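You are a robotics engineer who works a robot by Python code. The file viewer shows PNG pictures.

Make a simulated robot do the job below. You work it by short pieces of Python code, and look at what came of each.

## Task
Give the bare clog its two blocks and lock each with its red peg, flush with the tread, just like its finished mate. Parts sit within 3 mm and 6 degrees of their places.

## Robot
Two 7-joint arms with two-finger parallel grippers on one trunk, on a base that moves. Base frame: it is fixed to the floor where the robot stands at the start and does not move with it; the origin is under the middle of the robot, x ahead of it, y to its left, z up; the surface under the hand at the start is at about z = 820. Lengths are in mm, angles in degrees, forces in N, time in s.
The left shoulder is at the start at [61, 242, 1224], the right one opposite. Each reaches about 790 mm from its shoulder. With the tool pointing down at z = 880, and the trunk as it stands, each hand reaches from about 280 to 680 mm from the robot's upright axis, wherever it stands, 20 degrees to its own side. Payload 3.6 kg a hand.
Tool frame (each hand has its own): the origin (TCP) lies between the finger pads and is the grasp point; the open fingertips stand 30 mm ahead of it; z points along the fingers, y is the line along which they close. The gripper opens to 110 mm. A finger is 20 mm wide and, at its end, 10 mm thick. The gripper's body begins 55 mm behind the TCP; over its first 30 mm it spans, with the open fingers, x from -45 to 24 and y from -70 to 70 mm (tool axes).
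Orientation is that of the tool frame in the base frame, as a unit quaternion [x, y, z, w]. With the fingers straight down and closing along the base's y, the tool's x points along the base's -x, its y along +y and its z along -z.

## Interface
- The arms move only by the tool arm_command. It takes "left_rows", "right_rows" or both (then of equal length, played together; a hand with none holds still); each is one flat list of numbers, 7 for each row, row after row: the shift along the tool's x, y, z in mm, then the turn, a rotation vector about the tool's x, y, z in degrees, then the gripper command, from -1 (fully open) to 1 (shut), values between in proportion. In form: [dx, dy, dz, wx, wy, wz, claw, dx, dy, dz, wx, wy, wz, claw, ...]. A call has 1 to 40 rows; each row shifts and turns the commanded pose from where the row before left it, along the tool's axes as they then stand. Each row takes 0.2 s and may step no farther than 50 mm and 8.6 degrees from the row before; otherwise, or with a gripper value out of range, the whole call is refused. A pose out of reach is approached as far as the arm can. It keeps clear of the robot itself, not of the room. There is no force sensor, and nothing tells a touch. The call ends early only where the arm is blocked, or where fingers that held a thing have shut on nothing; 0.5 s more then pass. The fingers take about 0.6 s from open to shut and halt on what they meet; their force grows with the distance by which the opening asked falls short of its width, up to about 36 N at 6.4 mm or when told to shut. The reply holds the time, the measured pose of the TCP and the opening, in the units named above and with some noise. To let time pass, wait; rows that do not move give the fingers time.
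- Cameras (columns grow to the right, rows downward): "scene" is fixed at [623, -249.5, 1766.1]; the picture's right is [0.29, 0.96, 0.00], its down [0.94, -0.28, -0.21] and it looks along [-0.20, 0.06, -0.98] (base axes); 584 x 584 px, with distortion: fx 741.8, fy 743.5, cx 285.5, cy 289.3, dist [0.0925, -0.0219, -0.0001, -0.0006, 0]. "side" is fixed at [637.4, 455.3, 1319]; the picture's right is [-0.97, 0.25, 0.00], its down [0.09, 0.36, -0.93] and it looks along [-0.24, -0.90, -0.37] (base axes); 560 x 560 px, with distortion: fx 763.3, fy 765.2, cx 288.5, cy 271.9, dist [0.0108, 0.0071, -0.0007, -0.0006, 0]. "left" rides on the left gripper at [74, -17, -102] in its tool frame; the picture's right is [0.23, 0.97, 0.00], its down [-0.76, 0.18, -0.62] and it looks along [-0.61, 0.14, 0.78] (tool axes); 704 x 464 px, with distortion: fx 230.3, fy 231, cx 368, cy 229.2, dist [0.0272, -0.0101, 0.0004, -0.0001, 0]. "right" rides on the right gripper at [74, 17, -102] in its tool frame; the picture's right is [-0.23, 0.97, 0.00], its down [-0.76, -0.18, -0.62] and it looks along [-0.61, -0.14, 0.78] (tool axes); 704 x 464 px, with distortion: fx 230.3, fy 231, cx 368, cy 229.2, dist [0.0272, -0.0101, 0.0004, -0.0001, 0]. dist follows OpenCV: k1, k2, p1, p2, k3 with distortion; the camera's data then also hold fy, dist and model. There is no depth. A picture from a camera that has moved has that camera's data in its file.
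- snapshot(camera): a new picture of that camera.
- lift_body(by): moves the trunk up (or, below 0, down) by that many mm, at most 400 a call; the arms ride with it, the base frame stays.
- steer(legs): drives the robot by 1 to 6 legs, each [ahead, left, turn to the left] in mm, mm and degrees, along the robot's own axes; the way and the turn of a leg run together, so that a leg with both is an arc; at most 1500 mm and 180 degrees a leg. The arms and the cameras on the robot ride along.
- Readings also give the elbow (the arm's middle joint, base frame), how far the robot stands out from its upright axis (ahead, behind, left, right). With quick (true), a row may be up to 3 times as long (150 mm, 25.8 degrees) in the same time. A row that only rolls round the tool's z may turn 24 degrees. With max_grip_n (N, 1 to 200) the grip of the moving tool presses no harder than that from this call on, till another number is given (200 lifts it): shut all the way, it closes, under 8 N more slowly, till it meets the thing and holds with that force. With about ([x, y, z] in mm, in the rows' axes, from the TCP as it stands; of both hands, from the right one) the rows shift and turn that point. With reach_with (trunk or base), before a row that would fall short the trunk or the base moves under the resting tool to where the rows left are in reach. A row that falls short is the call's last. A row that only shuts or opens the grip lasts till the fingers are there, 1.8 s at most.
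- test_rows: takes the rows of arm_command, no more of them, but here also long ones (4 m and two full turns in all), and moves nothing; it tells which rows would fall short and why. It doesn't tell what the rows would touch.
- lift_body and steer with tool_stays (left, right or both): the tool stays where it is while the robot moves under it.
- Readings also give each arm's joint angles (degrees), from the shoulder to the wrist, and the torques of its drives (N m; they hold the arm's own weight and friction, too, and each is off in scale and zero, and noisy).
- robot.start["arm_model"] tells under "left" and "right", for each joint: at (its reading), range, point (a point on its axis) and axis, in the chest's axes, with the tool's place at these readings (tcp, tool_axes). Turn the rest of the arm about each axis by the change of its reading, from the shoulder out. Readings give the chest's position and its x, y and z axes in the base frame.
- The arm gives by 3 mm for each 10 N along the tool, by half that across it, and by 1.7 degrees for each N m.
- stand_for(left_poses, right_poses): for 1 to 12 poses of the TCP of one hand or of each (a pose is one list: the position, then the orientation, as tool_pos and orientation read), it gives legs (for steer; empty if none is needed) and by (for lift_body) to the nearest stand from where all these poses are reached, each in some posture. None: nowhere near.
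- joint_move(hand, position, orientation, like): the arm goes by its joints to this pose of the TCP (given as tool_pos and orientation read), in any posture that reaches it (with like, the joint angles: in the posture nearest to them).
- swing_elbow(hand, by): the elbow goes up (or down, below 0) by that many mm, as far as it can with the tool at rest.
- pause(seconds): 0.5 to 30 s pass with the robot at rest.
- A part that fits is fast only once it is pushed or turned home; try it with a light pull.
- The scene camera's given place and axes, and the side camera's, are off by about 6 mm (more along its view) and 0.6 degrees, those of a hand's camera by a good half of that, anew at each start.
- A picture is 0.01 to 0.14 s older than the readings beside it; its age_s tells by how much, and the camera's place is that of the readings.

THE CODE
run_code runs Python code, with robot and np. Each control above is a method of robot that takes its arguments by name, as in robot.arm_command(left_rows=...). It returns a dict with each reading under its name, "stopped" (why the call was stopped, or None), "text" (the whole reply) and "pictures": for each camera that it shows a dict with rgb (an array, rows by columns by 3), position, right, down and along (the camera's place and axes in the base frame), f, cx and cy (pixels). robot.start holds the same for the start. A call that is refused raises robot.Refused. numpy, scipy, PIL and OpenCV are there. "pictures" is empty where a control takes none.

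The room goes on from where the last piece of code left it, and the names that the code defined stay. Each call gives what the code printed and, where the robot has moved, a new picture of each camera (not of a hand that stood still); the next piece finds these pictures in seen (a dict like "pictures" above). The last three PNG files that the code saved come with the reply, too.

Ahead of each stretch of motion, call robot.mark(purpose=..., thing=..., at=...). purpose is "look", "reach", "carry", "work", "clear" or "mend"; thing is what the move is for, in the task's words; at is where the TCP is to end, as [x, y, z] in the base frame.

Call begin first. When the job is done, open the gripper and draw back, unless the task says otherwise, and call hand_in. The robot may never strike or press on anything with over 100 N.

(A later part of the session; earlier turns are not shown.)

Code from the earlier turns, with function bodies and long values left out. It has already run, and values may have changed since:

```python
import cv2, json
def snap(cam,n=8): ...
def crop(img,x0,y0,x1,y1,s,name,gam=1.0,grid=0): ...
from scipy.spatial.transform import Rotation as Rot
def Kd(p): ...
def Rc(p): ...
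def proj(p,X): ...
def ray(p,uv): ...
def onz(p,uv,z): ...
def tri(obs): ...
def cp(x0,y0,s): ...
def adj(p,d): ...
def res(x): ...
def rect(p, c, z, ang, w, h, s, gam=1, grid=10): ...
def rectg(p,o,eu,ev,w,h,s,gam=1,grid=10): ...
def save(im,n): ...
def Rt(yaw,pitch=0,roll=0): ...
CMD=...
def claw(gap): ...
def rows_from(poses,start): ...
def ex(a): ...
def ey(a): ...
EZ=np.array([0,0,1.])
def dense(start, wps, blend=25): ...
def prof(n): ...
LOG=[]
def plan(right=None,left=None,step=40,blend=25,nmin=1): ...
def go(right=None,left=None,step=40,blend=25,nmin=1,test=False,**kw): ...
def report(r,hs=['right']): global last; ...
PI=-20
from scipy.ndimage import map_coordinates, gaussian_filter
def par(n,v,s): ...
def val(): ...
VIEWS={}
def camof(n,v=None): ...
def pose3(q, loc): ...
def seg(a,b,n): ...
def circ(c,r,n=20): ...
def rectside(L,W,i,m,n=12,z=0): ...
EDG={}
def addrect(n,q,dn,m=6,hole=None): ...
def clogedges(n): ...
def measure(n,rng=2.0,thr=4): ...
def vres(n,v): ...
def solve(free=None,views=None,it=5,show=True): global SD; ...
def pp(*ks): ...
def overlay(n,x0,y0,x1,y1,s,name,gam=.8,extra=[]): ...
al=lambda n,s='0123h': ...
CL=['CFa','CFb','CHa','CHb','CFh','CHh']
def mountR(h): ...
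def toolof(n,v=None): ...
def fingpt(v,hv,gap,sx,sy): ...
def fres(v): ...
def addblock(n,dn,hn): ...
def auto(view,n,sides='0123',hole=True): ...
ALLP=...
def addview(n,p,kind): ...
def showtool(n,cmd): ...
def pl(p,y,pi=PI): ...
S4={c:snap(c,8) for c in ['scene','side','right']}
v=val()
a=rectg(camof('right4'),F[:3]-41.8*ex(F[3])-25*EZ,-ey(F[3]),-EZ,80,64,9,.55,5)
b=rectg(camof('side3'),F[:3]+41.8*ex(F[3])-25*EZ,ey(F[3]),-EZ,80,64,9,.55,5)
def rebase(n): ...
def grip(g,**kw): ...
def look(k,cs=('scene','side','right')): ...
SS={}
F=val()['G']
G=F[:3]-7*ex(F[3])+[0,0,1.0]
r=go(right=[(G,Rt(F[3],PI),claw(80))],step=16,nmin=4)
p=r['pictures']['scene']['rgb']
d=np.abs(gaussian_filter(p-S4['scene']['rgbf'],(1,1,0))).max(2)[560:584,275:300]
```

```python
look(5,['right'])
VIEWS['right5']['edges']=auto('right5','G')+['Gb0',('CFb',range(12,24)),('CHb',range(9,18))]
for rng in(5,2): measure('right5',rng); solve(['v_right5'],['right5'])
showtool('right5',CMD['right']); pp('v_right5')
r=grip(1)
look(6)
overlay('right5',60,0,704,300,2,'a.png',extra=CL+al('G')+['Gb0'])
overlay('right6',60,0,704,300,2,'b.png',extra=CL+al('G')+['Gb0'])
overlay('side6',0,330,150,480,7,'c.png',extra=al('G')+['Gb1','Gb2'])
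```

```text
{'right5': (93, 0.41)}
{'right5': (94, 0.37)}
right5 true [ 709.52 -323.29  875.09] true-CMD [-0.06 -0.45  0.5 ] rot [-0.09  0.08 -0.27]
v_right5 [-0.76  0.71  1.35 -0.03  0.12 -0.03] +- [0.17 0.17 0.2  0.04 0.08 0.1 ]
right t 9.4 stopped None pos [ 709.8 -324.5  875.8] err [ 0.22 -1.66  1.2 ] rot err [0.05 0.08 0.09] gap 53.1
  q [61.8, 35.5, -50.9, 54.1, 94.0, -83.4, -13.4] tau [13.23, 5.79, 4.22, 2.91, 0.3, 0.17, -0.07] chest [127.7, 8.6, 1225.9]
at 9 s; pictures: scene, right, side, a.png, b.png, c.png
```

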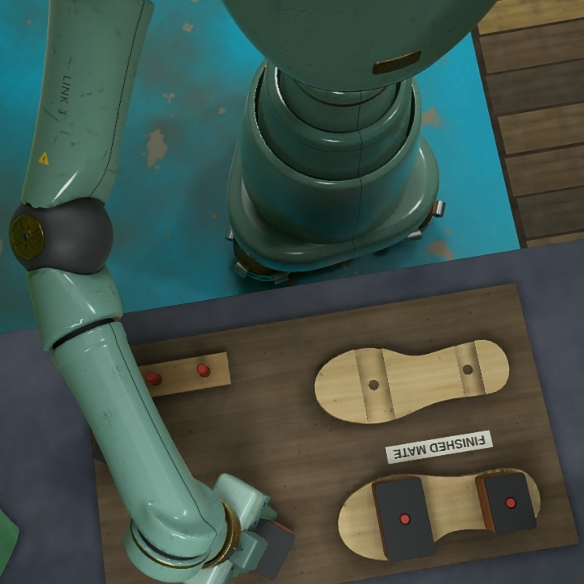

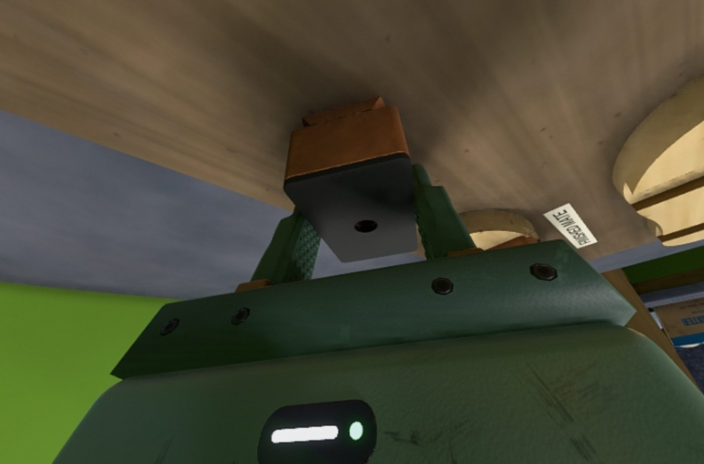

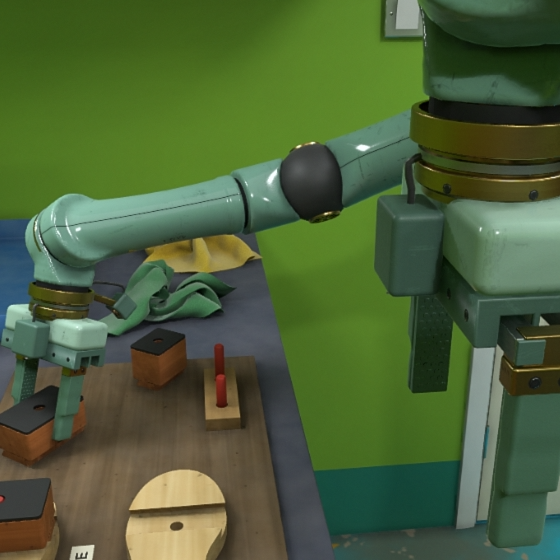

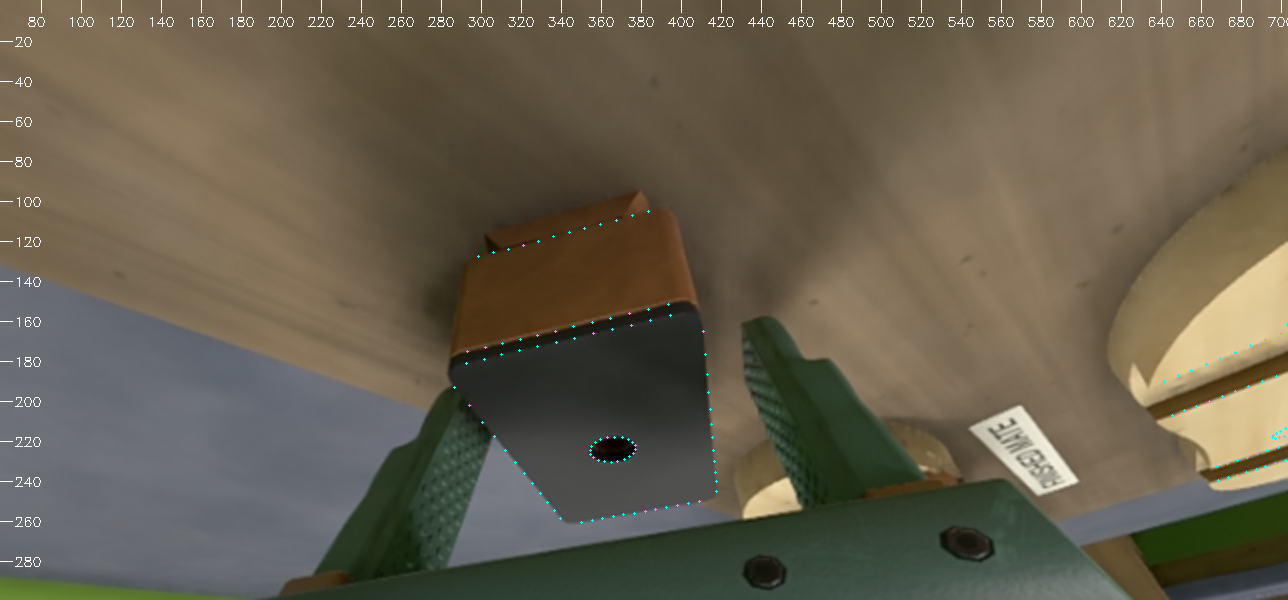

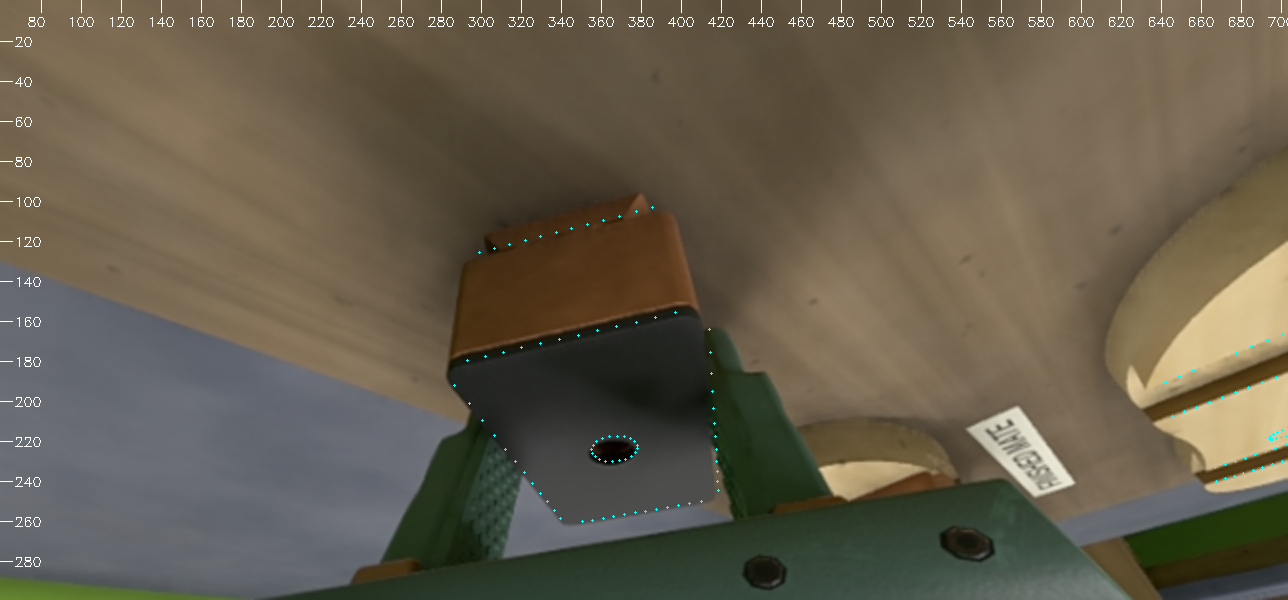

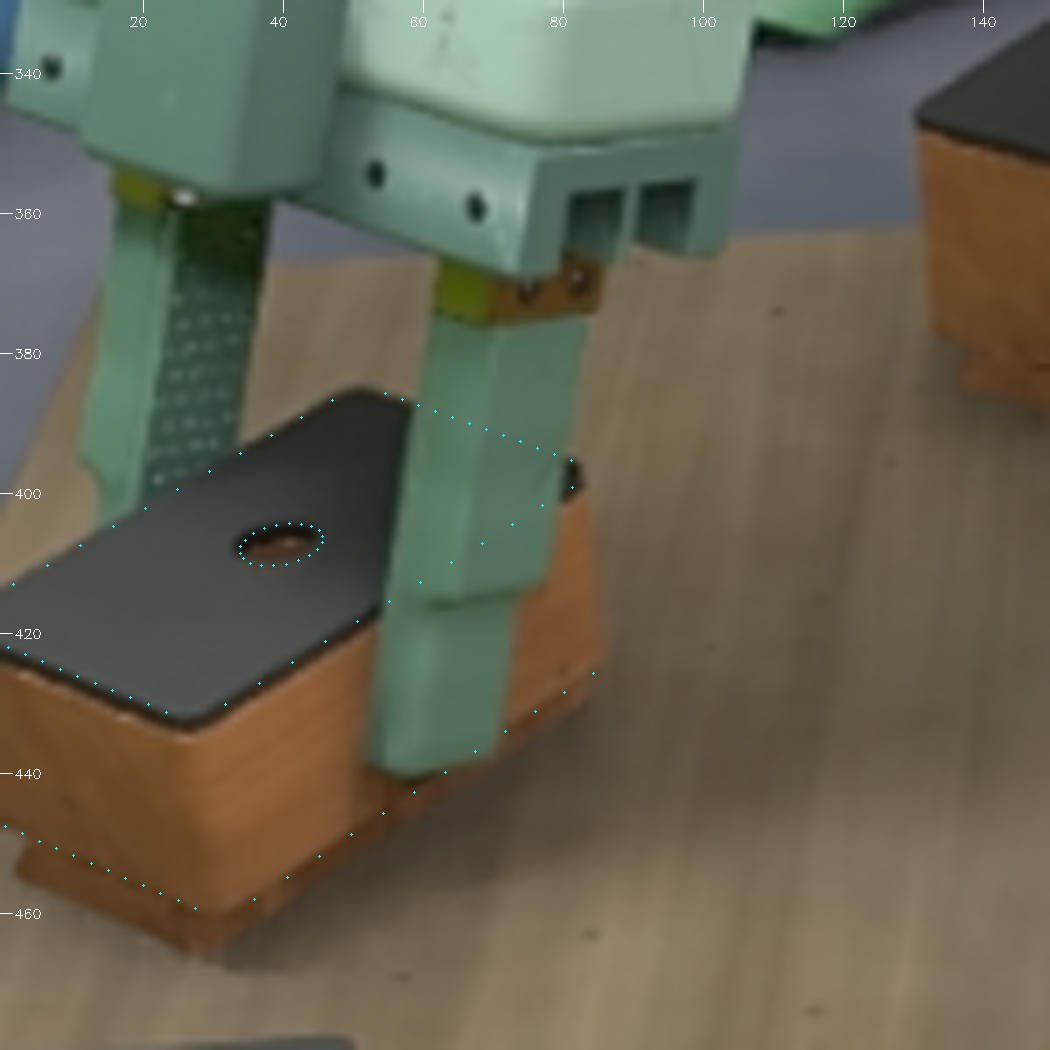

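```python
R0=Rt(0,PI).as_matrix().T   # block axes in tool frame, nominal
def heldpose(v,B,hv):
    p,R=toolof(hv,v); b=v[B]; Rb=R@R0
    return p+Rb@b[:3], Rb@Rot.from_rotvec(np.radians(b[3:])).as_matrix()
def addheld(n,B,hv,dn,hn):
    def T(v,loc):
        p,R=heldpose(v,B,hv); return p+loc@R.T
    for i in range(4):
        EDG[n+str(i)]=lambda v,i=i: T(v,rectside(v[dn][0],v[dn][1],i,6))
        EDG[n+'t'+str(i)]=lambda v,i=i: T(v,rectside(v[dn][0],v[dn][1],i,6,z=-v['tread'][0]))
        EDG[n+'b'+str(i)]=lambda v,i=i: T(v,rectside(v[dn][0],v[dn][1],i,6,z=-v[hn][0]))
    EDG[n+'h']=lambda v: T(v,circ([0,0,0],v['rh'][0]))
p,R=toolof('right5'); F=val()['G']; Rb=R@R0
b0=np.r_[Rb.T@(F[:3]-p),np.degrees(Rot.from_matrix(Rb.T@Rot.from_euler('z',F[3],degrees=True).as_matrix()).as_rotvec())]; print(b0)
par('BF',b0,[1,1,1,.3,.4,.3])
addheld('B6_','BF','right6','dF','hF')
def heldedges(n): return [n+'t0',n+'b0',n+'2',n+'h',(n+'1',range(8,12)),(n+'3',[0,1,7,8,9,10,11])]
VIEWS['right6']['edges']=heldedges('B6_')
for rng in(3,2): measure('right6',rng); solve(['BF'],['right6'])
pp('BF')
# clog outline
C=val()['C']; im=rect(camof('scene0'),C[:3]+45*ey(C[3]),C[2],C[3],260,110,4,1,0)
m=(im[...,0].astype(int)>120).astype(np.uint8); cs,_=cv2.findContours(m,cv2.RETR_EXTERNAL,cv2.CHAIN_APPROX_NONE); c=max(cs,key=cv2.contourArea)[:,0].astype(float)
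OUT=np.c_[(c[:,1]+.5)/4-55,(c[:,0]+.5)/4-130+45,0*c[:,0]]
for y in(-27,-20,0,20,27,95,101,118,135,141): s=abs(OUT[:,1]-y)<.3; print(y,OUT[s,0].min(),OUT[s,0].max())
def toolfor(B,pos,yaw):
    b=val()[B]; Rb=Rot.from_euler('z',yaw,degrees=True).as_matrix()@Rot.from_rotvec(np.radians(b[3:])).as_matrix().T
    return np.array(pos)-Rb@b[:3],Rot.from_matrix(Rb@R0.T),1
def clr(PS,B,dn,H):
    v=val(); O=pose3(v['C'],OUT)[:,:2].astype(np.float32); b=v[B]
    for p,R,g in PS:
        Rb=R.as_matrix()@R0; X=p+Rb@b[:3]+np.vstack([rectside(*v[dn],i,0,z=-H) for i in range(4)])@Rb.T
        print(p,'bottom',round(X[:,2].min(),1),'gap to clog',round(min(-cv2.pointPolygonTest(O,(float(x[0]),float(x[1])),True) for x in X),1),'pegs',round(min(np.linalg.norm(X[:,:2]-v[k][:2],axis=1).min() for k in('p_P1','p_P2'))))
ZF=886.6
def atF(s,dz,dy=0): C=val()['C']; return toolfor('BF',np.r_[C[:2],ZF+dz]+s*ex(C[3])+dy*ey(C[3]),C[3])
W=[(CMD['right'][0]+[-4,3,42],CMD['right'][1],1),atF(-110,26),atF(-98,1.0)]
clr(plan(right=W,step=36)['right'],'BF','dF',44.5); go(right=W+[atF(0,1)],step=36,test=True)
```

```text
[ 7.36  0.31 -1.48  0.   -0.12  0.27]
{'right6': (63, 0.53)}
{'right6': (66, 0.55)}
BF [ 7.1   0.05 -0.52  0.09 -0.17  0.07] +- [0.15 0.09 0.14 0.2  0.11 0.17]
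-27 -44.375 42.125
-20 -45.625 44.125
0 -45.125 46.125
20 -40.625 44.375
27 -37.625 43.125
95 -29.375 31.625
101 -29.875 31.875
118 -31.375 32.875
135 -33.125 32.625
141 -32.125 32.125
[ 708.28 -321.87  888.2 ] bottom 843.2 gap to clog 138.6 pegs 153
[ 702.65 -317.1   910.68] bottom 865.7 gap to clog 131.3 pegs 147
[ 681.09 -297.65  916.23] bottom 871.2 gap to clog 104.3 pegs 127
[ 655.7  -274.66  915.85] bottom 870.8 gap to clog 71.5 pegs 111
[ 630.32 -251.67  915.48] bottom 870.4 gap to clog 38.8 pegs 102
[ 604.94 -228.68  915.1 ] bottom 870.0 gap to clog 7.2 pegs 89
[ 579.55 -205.69  914.72] bottom 869.6 gap to clog -21.3 pegs 89
[ 554.17 -182.7   914.34] bottom 869.2 gap to clog -39.7 pegs 105
[ 528.79 -159.71  913.97] bottom 868.8 gap to clog -34.7 pegs 132
[ 503.4  -136.72  913.59] bottom 868.4 gap to clog -10.7 pegs 156
[ 479.16 -114.45  912.34] bottom 867.1 gap to clog 15.9 pegs 174
[ 480.68 -110.38  897.4 ] bottom 852.2 gap to clog 15.2 pegs 177
[ 485.08 -110.98  888.14] bottom 842.9 gap to clog 10.8 pegs 177
16 every row is in reach
at 9 s; pictures: scene, side
```

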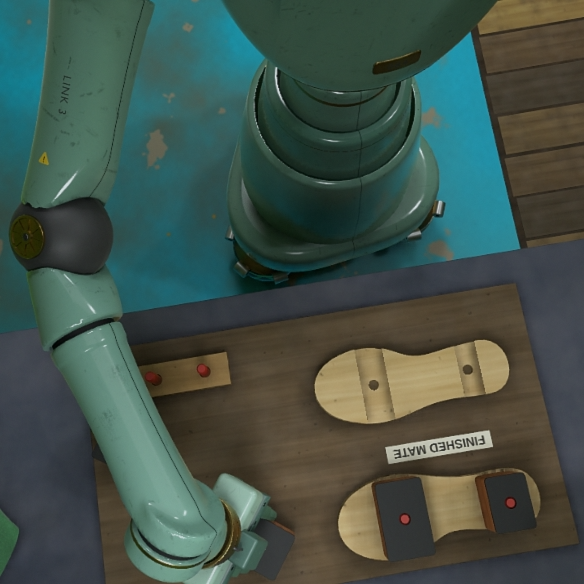

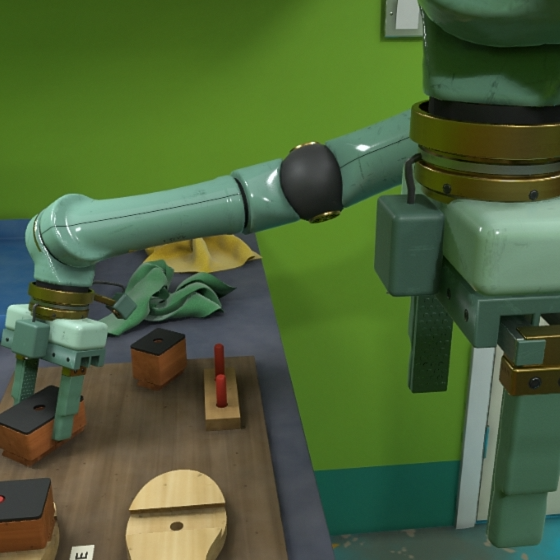

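```python
robot.mark(purpose='carry',thing='front block',at=[float(x) for x in atF(0,.5)[0]])
r=go(right=W,step=34)
look(7,['scene','side','right','left'])
addheld('B7_','BF','right7','dF','hF')
EDG['Co']=lambda v: pose3(v['C'],OUT[::12])
overlay('right7',100,40,640,300,2.5,'a.png',extra=CL+al('B7_')+['B7_b0','Co'])
overlay('side7',100,400,360,560,5,'b.png',extra=CL+al('B7_')+['B7_b1','B7_b2'])
overlay('scene7',290,240,450,430,6,'c.png',extra=CL+al('B7_'))
```

```text
right t 12.6 stopped None pos [ 485.3 -112.1  888.1] err [ 0.22 -1.12 -0.04] rot err [-0.05 -0.14 -0.08] gap 53.1
  q [51.8, 33.6, -73.8, 122.4, 75.1, -122.0, 127.0] tau [8.66, 1.43, 4.96, 3.3, -0.6, -0.17, -0.09] chest [127.5, 8.7, 1225.9]
at 13 s; pictures: scene, right, side, a.png, b.png, c.png
```

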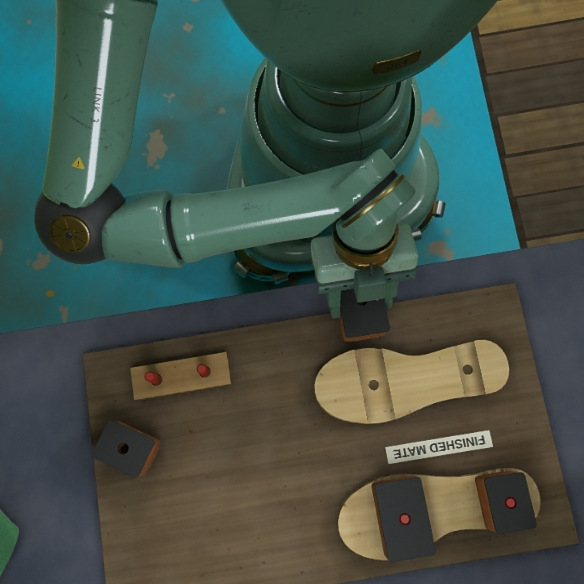

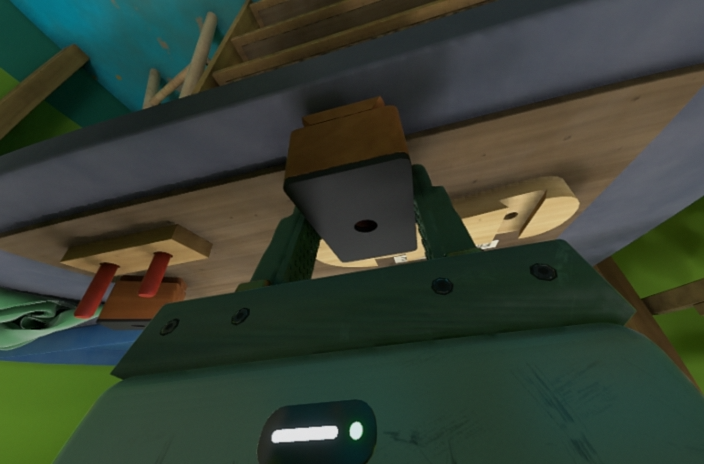

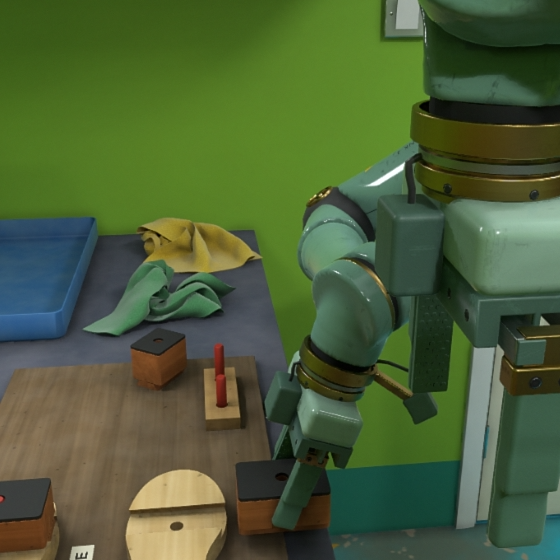

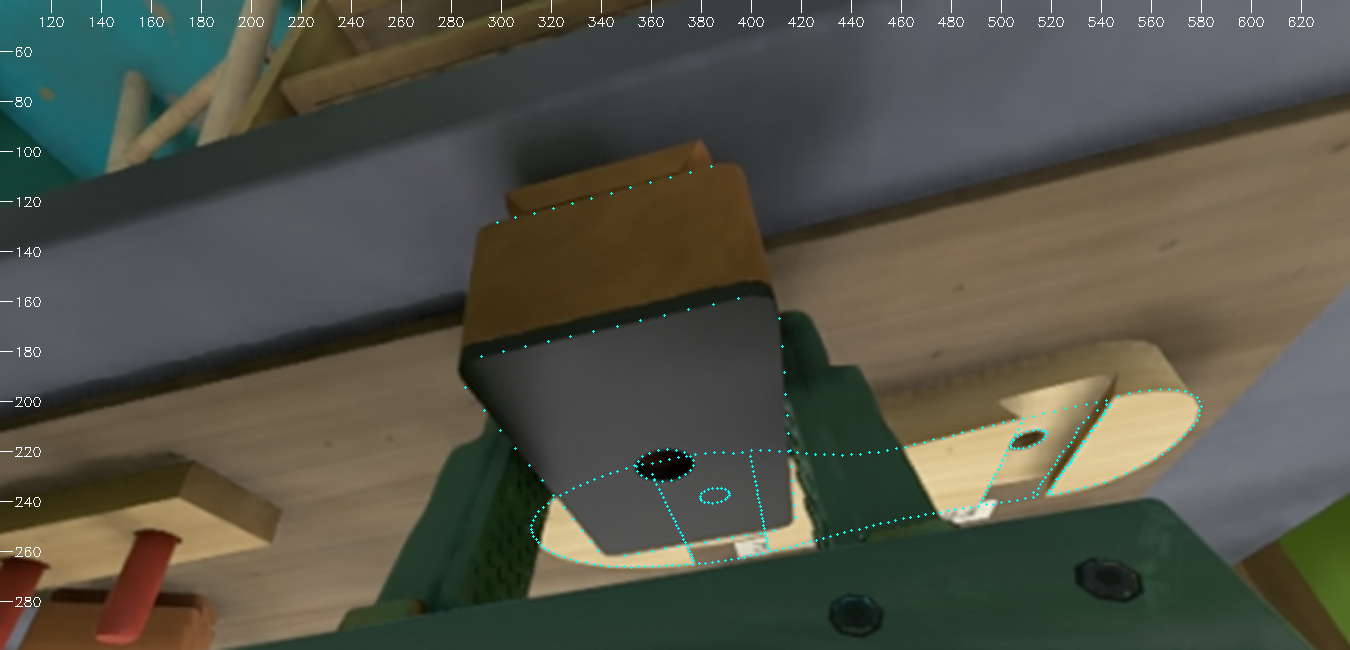

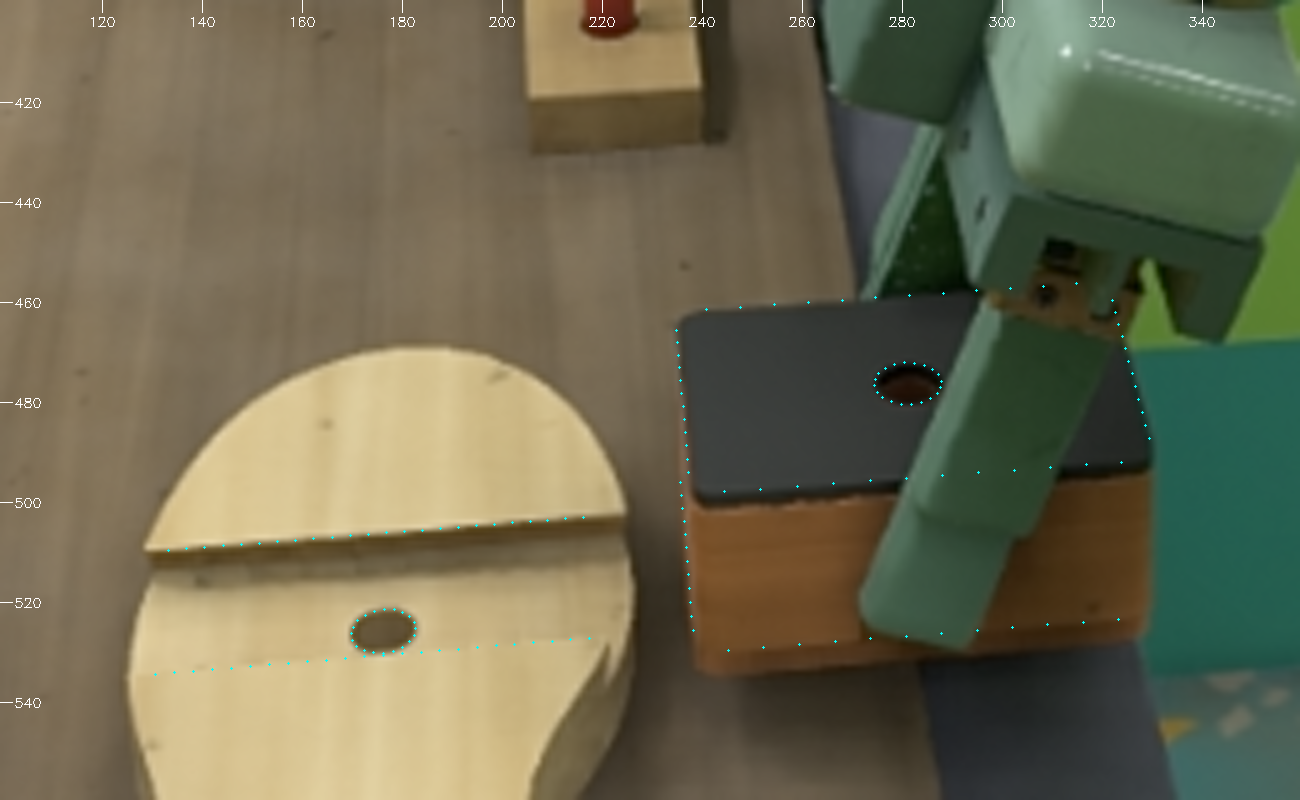

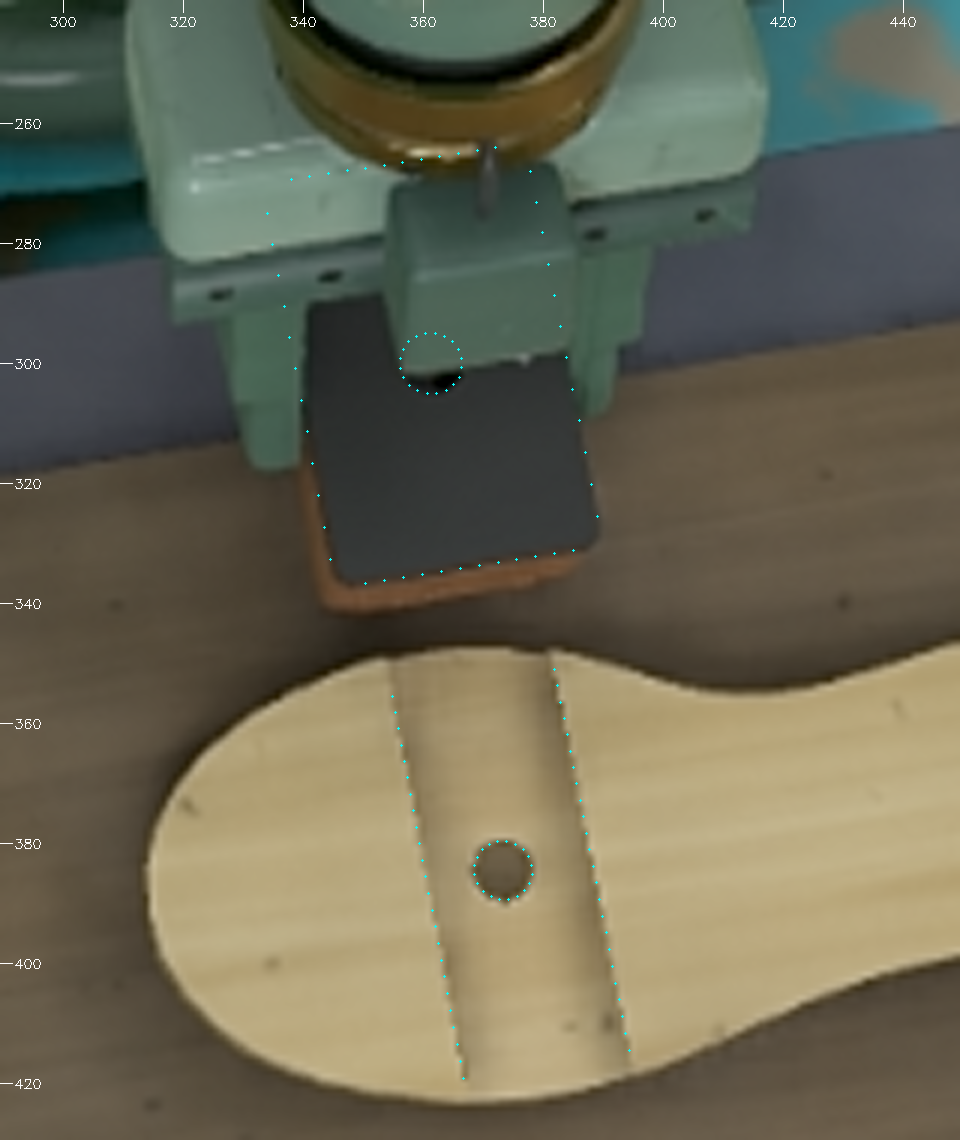

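```python
from scipy.ndimage import gaussian_filter1d
OS=gaussian_filter1d(OUT,10,axis=0,mode='wrap')[::16]
EDG['Coh']=lambda v: pose3(v['C'],OS)
def osel(f): return ('Coh',[i for i,q in enumerate(OS) if f(q[0],q[1])])
VIEWS['right7']['edges']=heldedges('B7_')+['CHh','CHb','K0','K1',osel(lambda x,y:(y>140 and x>-25) or (y<-25 and x>5))]
VIEWS['scene0']['edges']+=[osel(lambda x,y:(y>140) or (y<-25))]
VIEWS['side7']['edges']=['B7_h',('B7_3',range(7)),('B7_t1',[0,1,7,8,9,10,11]),('B7_b1',[0,1,2,3,8,9,10,11])]
VIEWS['scene7']['edges']=[('B7_t3',range(9,12)),'B7_t2',('B7_1',range(9,12))]
VIEWS['left7']['edges']=['CFa','CFb','CFh']
for n in['right7','side7','scene7','left7']: measure(n,2)
solve(['v_right7','v_left7','BF'],['right6','right7','side7','scene7','left7'])
for n in VIEWS: measure(n,1.5)
solve(it=4)
pp('C','MF','G','dF','hF','BF','v_right7','m_right'); showtool('right7',CMD['right'])
def rel(B,hv,z,y0=0,c='C'):
    v=val(); p,R=heldpose(v,B,hv); C=v[c]; Rc_=Rot.from_euler('z',C[3],degrees=True).as_matrix()
    d=Rc_.T@(p-np.r_[C[:2],z])-[0,y0,0]; a=np.degrees(Rot.from_matrix(Rc_.T@R).as_rotvec()); print('block rel place',d,'rot',a); return d,a
rel('BF','right7',val()['MF'][2])
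C=val()['C']
a=rectg(camof('right7'),C[:3]-31.5*ex(C[3])+118*ey(C[3])-10*EZ,-ey(C[3]),-EZ,70,40,14,.8,5); save(a,'a.png')
overlay('left7',90,30,300,220,5,'b.png',extra=al('B7_')+['B7_b1'])
```

```text
{'right6': (66, 0.59), 'right7': (160, 0.5), 'side7': (41, 0.54), 'scene7': (18, 0.44), 'left7': (65, 0.4)}
{'scene0': (437, 0.47), 'side0': (252, 0.29), 'left0': (243, 0.38), 'right0': (233, 0.52), 'right1': (249, 0.28), 'left1': (119, 0.37), 'scene3': (68, 0.4), 'side3': (75, 0.26), 'right3': (141, 0.27), 'right4': (103, 0.32), 'right5': (95, 0.28), 'right6': (62, 0.4), 'scene7': (18, 0.31), 'side7': (40, 0.46), 'right7': (159, 0.39), 'left7': (65, 0.36)}
C [ 589.29 -125.57  850.41   -7.8 ] +- [0.54 0.47 0.59 0.1 ]
MF [ 742.97 -146.64  886.27   -7.7 ] +- [0.55 0.55 0.65 0.38]
G [ 714.53 -318.    873.31   44.89] +- [0.48 0.49 0.58 0.13]
dF [83.45 53.83] +- [0.15 0.09]
hF [34.98] +- [0.12]
BF [ 7.37 -0.05 -0.81  0.09 -0.08  0.05] +- [0.26 0.12 0.39 0.16 0.11 0.14]
v_right7 [ 0.05 -0.05  0.39  0.04  0.14  0.01] +- [0.54 0.54 0.5  0.07 0.09 0.08]
m_right [ 2.46  0.88  8.26 -0.    0.18  0.25] +- [0.25 0.31 0.39 0.08 0.09 0.06]
right7 true [ 484.12 -112.12  888.08] true-CMD [-0.96 -1.13 -0.06] rot [ 0.02 -0.01 -0.12]
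block rel place [-98.66  -1.02   0.98] rot [ 0.03  0.08 -0.13]
at 13 s; pictures: a.png, b.png
```

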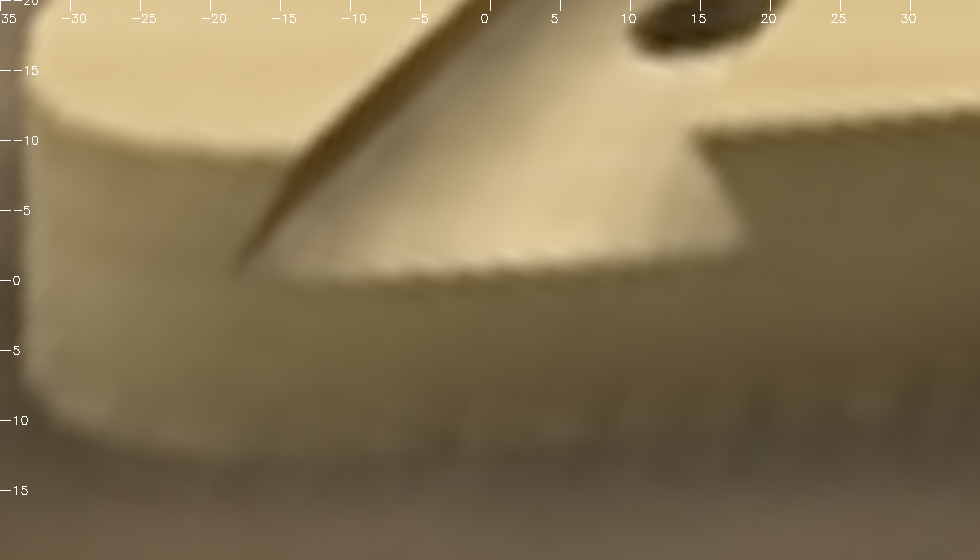

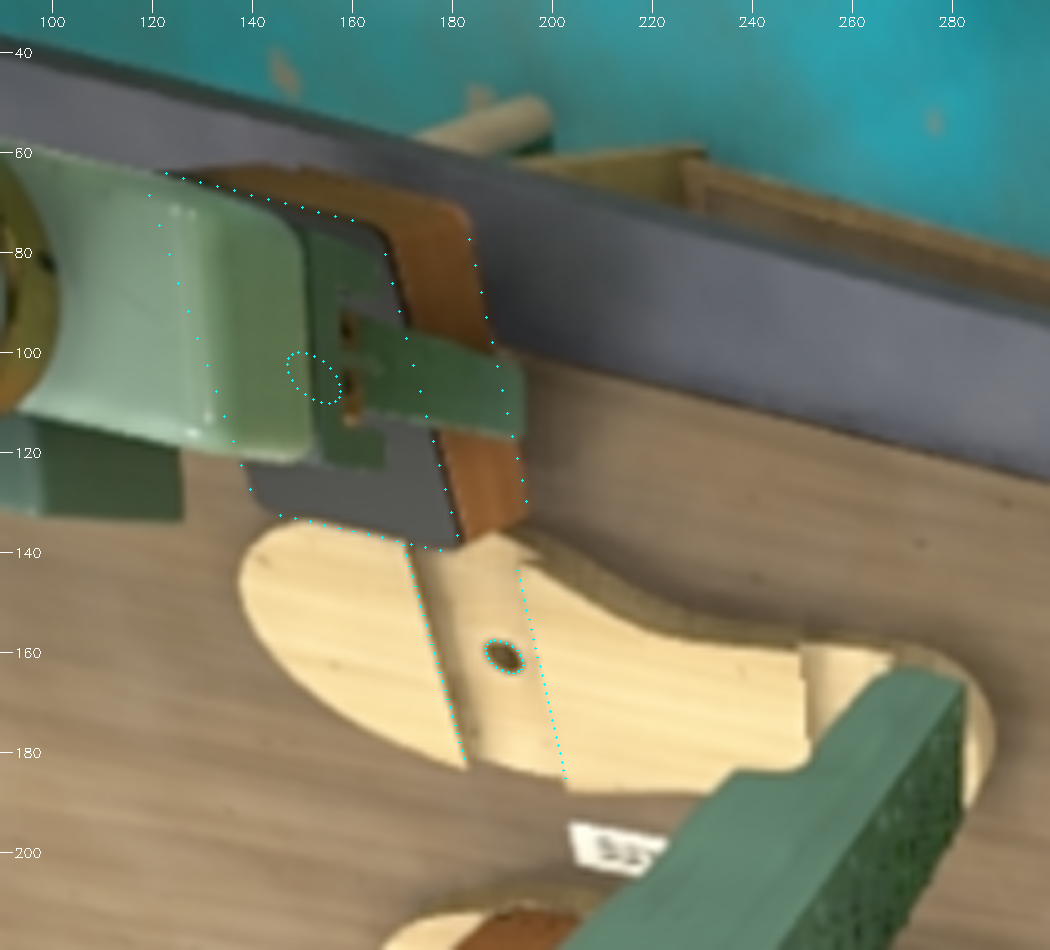

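```python
def shift(dx,dy=0,dz=0,yaw=None):
    a=val()['C'][3] if yaw is None else yaw
    return CMD['right'][0]+dx*ex(a)+dy*ey(a)+dz*EZ
def fitF(k,s,prevC='C'):
    look(k,['scene','side','right']); n='B%d_'%k; c='C%d'%k; k=str(k)
    addheld(n,'BF','right'+k,'dF','hF'); par(c,val()[prevC],[3,3,.2,2]); clogedges(c); EDG[c+'oh']=lambda v: pose3(v[c],OS)
    o=lambda f:(c+'oh',osel(f)[1])
    VIEWS['right'+k]['edges']=heldedges(n)+[c+'Hh',c+'Hb','K1',o(lambda x,y:(y>140 and x>-20))]
    VIEWS['side'+k]['edges']=[n+'h',(n+'3',range(7)),(n+'t1',[0,1,7,8,9,10,11]),(n+'b1',[0,1,2,3,8,9,10,11])]
    VIEWS['scene'+k]['edges']=[(n+'t3',range(9,12)),n+('t2' if s<-60 else '2'),(n+'1',range(9,12)),c+'Ha',c+'Hb',c+'Hh',o(lambda x,y:(y>140) or (y<-45 and x>s+10) or (y>45 and x>20))]
    vs=[x+k for x in('right','side','scene')]
    for rng in(3,1.5):
        for x in vs: measure(x,rng)
        solve(['v_right'+k,c],vs,it=3,show=rng<2)
    showtool('right'+k,CMD['right']); print('clog moved',val()[c]-val()['C'])
    out=rel('BF','right'+k,val()['MF'][2],0,c)
    overlay('right'+k,150,20,690,280,2.5,'a.png'); overlay('side'+k,90,420,350,560,5,'b.png'); overlay('scene'+k,300,270,520,430,5,'c.png')
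    return out
r=go(right=[(shift(9.5,.9,-.1),CMD['right'][1],1)],step=5,nmin=3)
d,a=fitF(8,-89)
```

```text
right t 13.5 stopped None pos [ 495.  -111.7  888.8] err [ 0.38 -0.32  0.76] rot err [-0.05 -0.14 -0.08] gap 53.1
  q [52.3, 33.1, -73.1, 120.6, 75.1, -120.9, 125.1] tau [9.18, 0.29, 4.89, 3.18, -0.57, -0.22, 0.01] chest [127.5, 8.7, 1225.9]
{'right8': (130, 0.4), 'side8': (41, 0.48), 'scene8': (143, 0.32)}
right8 true [ 493.86 -112.11  888.47] true-CMD [-0.76 -0.72  0.43] rot [ 0.04 -0.03 -0.13]
clog moved [-0.03 -0.03 -0.02 -0.05]
block rel place [-88.99   0.27   1.37] rot [ 0.05  0.07 -0.09]
at 14 s; pictures: scene, right, side, a.png, b.png, c.png
```

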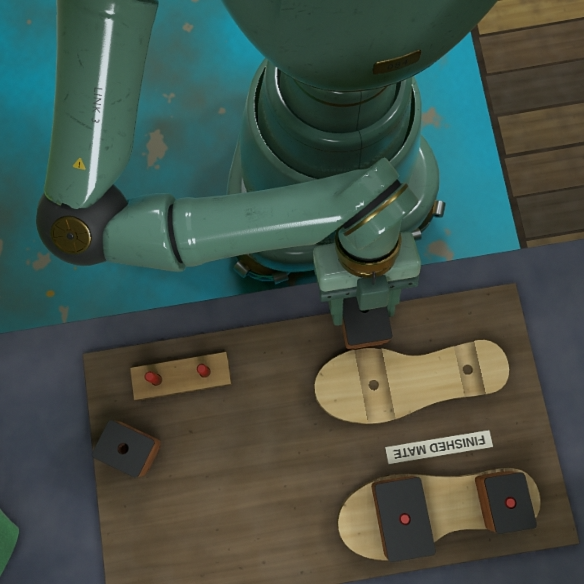

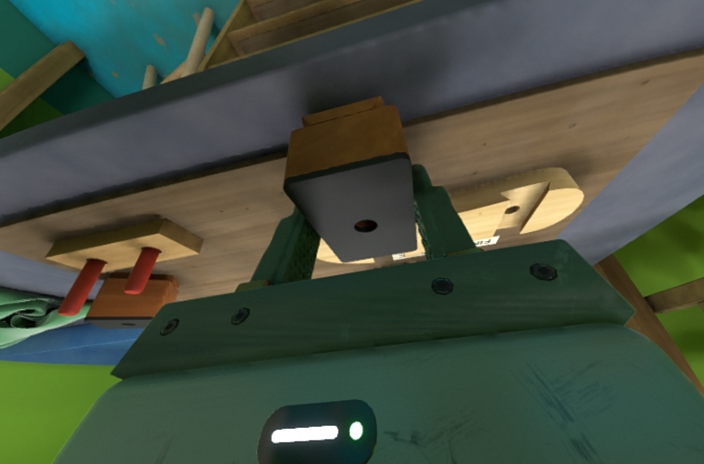

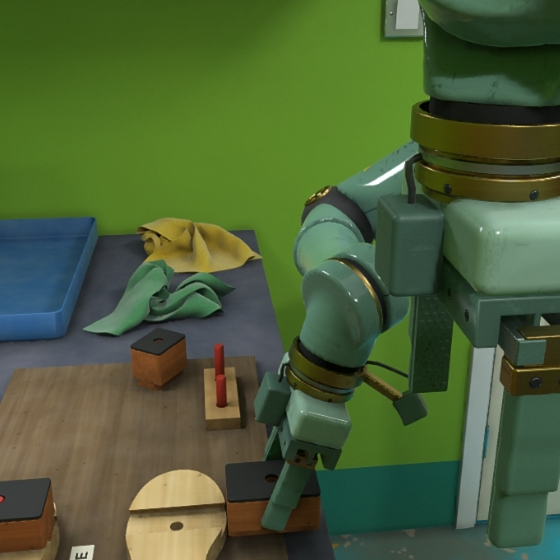

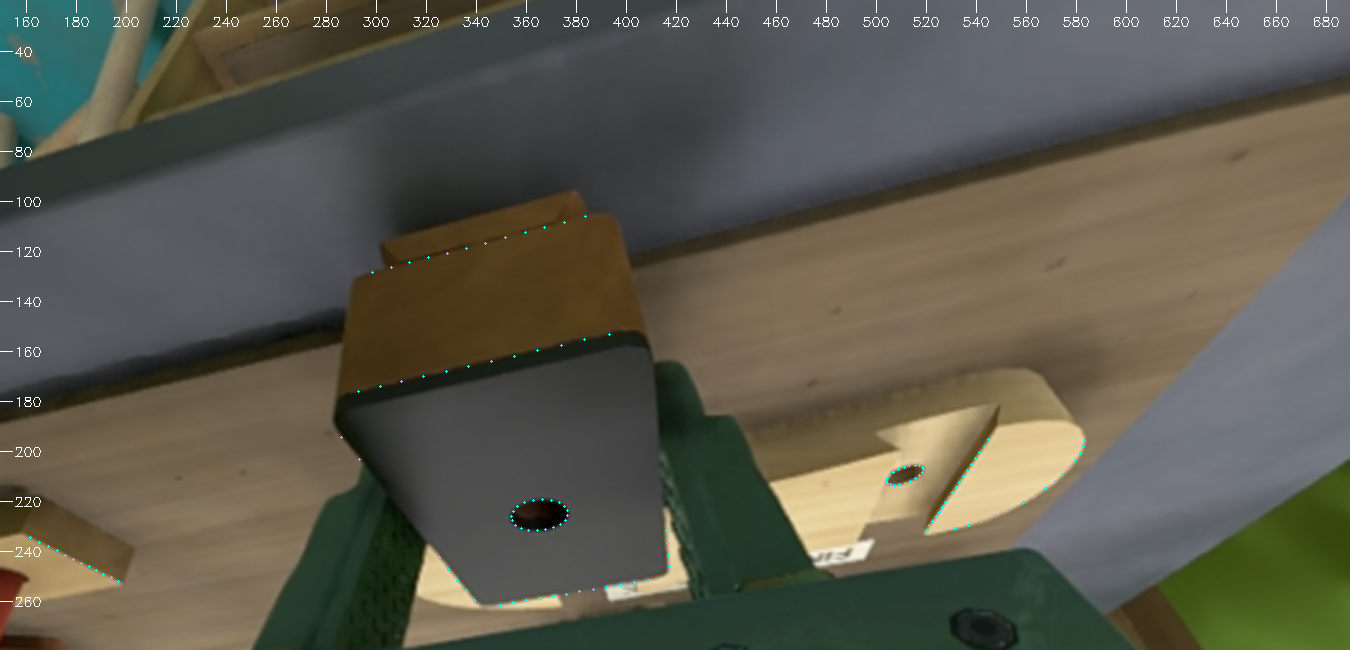

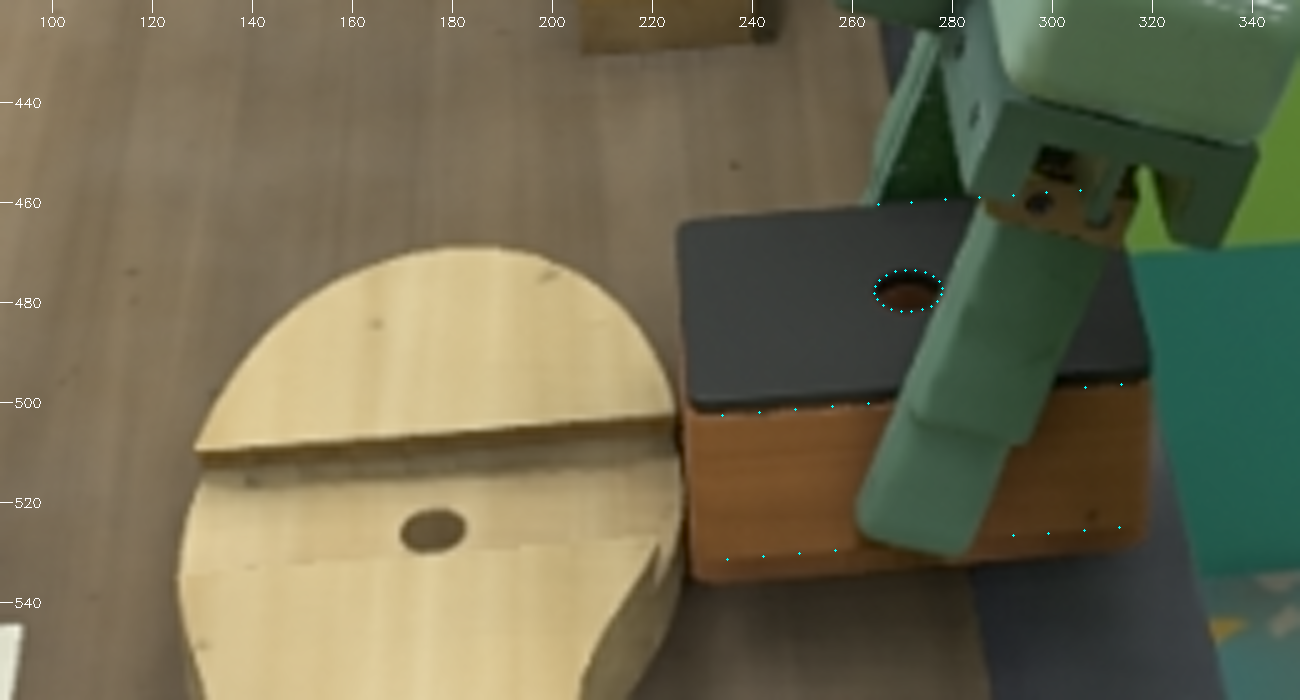

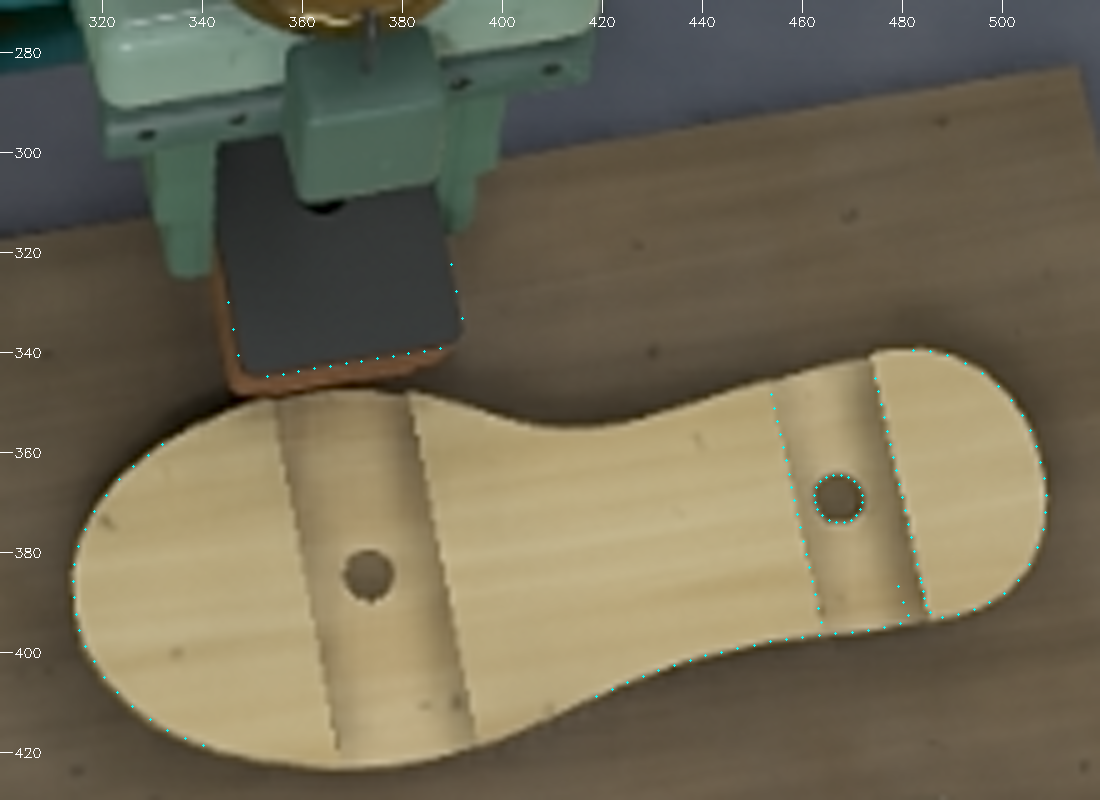

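```python
import inspect
def osel(f): return ('Coh',[i for i,q in enumerate(OS) if f(q[0],q[1]) and not(122<q[1]<136) and not(8<q[1]<22)])
def fitF(k,s,prevC='C'):
    look(k,['scene','side','right']); n='B%d_'%k; c='C%d'%k; k=str(k)
    addheld(n,'BF','right'+k,'dF','hF'); par(c,val()[prevC],[3,3,.2,2]); clogedges(c); EDG[c+'oh']=lambda v: pose3(v[c],OS)
    o=lambda f:(c+'oh',osel(f)[1])
    VIEWS['right'+k]['edges']=heldedges(n)+[c+'Hh',c+'Hb','K1',o(lambda x,y:(y>140 and x>-20))]
    VIEWS['side'+k]['edges']=[n+'h',(n+'3',range(6,12)),(n+'t1',[0,1,8,9,10,11]),(n+'b1',[0,1,2,3,8,9,10,11])]
    VIEWS['scene'+k]['edges']=[(n+'t3',range(9,12)),n+('t2' if s<-60 else '2'),(n+'1',range(9,12)),c+'Ha',c+'Hb',c+'Hh',o(lambda x,y:(y>140) or (y<-45 and x>s+10) or (y>45 and x>20))]
    vs=[x+k for x in('right','side','scene')]
    for rng in(3,1.5):
        for x in vs: measure(x,rng)
        solve(['v_right'+k,c],vs,it=3,show=rng<2)
    showtool('right'+k,CMD['right']); print('clog moved',val()[c]-val()['C'])
    out=rel('BF','right'+k,val()['MF'][2],0,c)
    overlay('right'+k,150,0,704,280,2.5,'a.png'); overlay('side'+k,90,420,350,560,5,'b.png'); overlay('scene'+k,300,280,520,440,5,'c.png')
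    return out
r=go(right=[(shift(16,-.2,-.6),CMD['right'][1],1)],step=4,nmin=3)
d,a=fitF(9,-73)
```

```text
right t 14.8 stopped None pos [ 509.7 -115.2  887. ] err [-0.74 -1.45 -0.44] rot err [ 0.06 -0.14 -0.06] gap 53.1
  q [53.0, 33.0, -72.1, 117.8, 74.6, -118.6, 121.6] tau [10.09, 0.29, 5.16, 3.12, -0.56, -0.3, 0.0] chest [127.5, 8.7, 1225.9]
{'right9': (131, 0.46), 'side9': (39, 0.41), 'scene9': (135, 0.32)}
right9 true [ 509.36 -114.6   887.97] true-CMD [-1.08 -0.85  0.53] rot [ 0.12  0.07 -0.1 ]
clog moved [ 2.27 -0.07  0.07  0.59]
block rel place [-75.57   0.48   0.86] rot [ 0.12  0.17 -0.7 ]
at 15 s; pictures: scene, right, side, a.png, b.png, c.png
```

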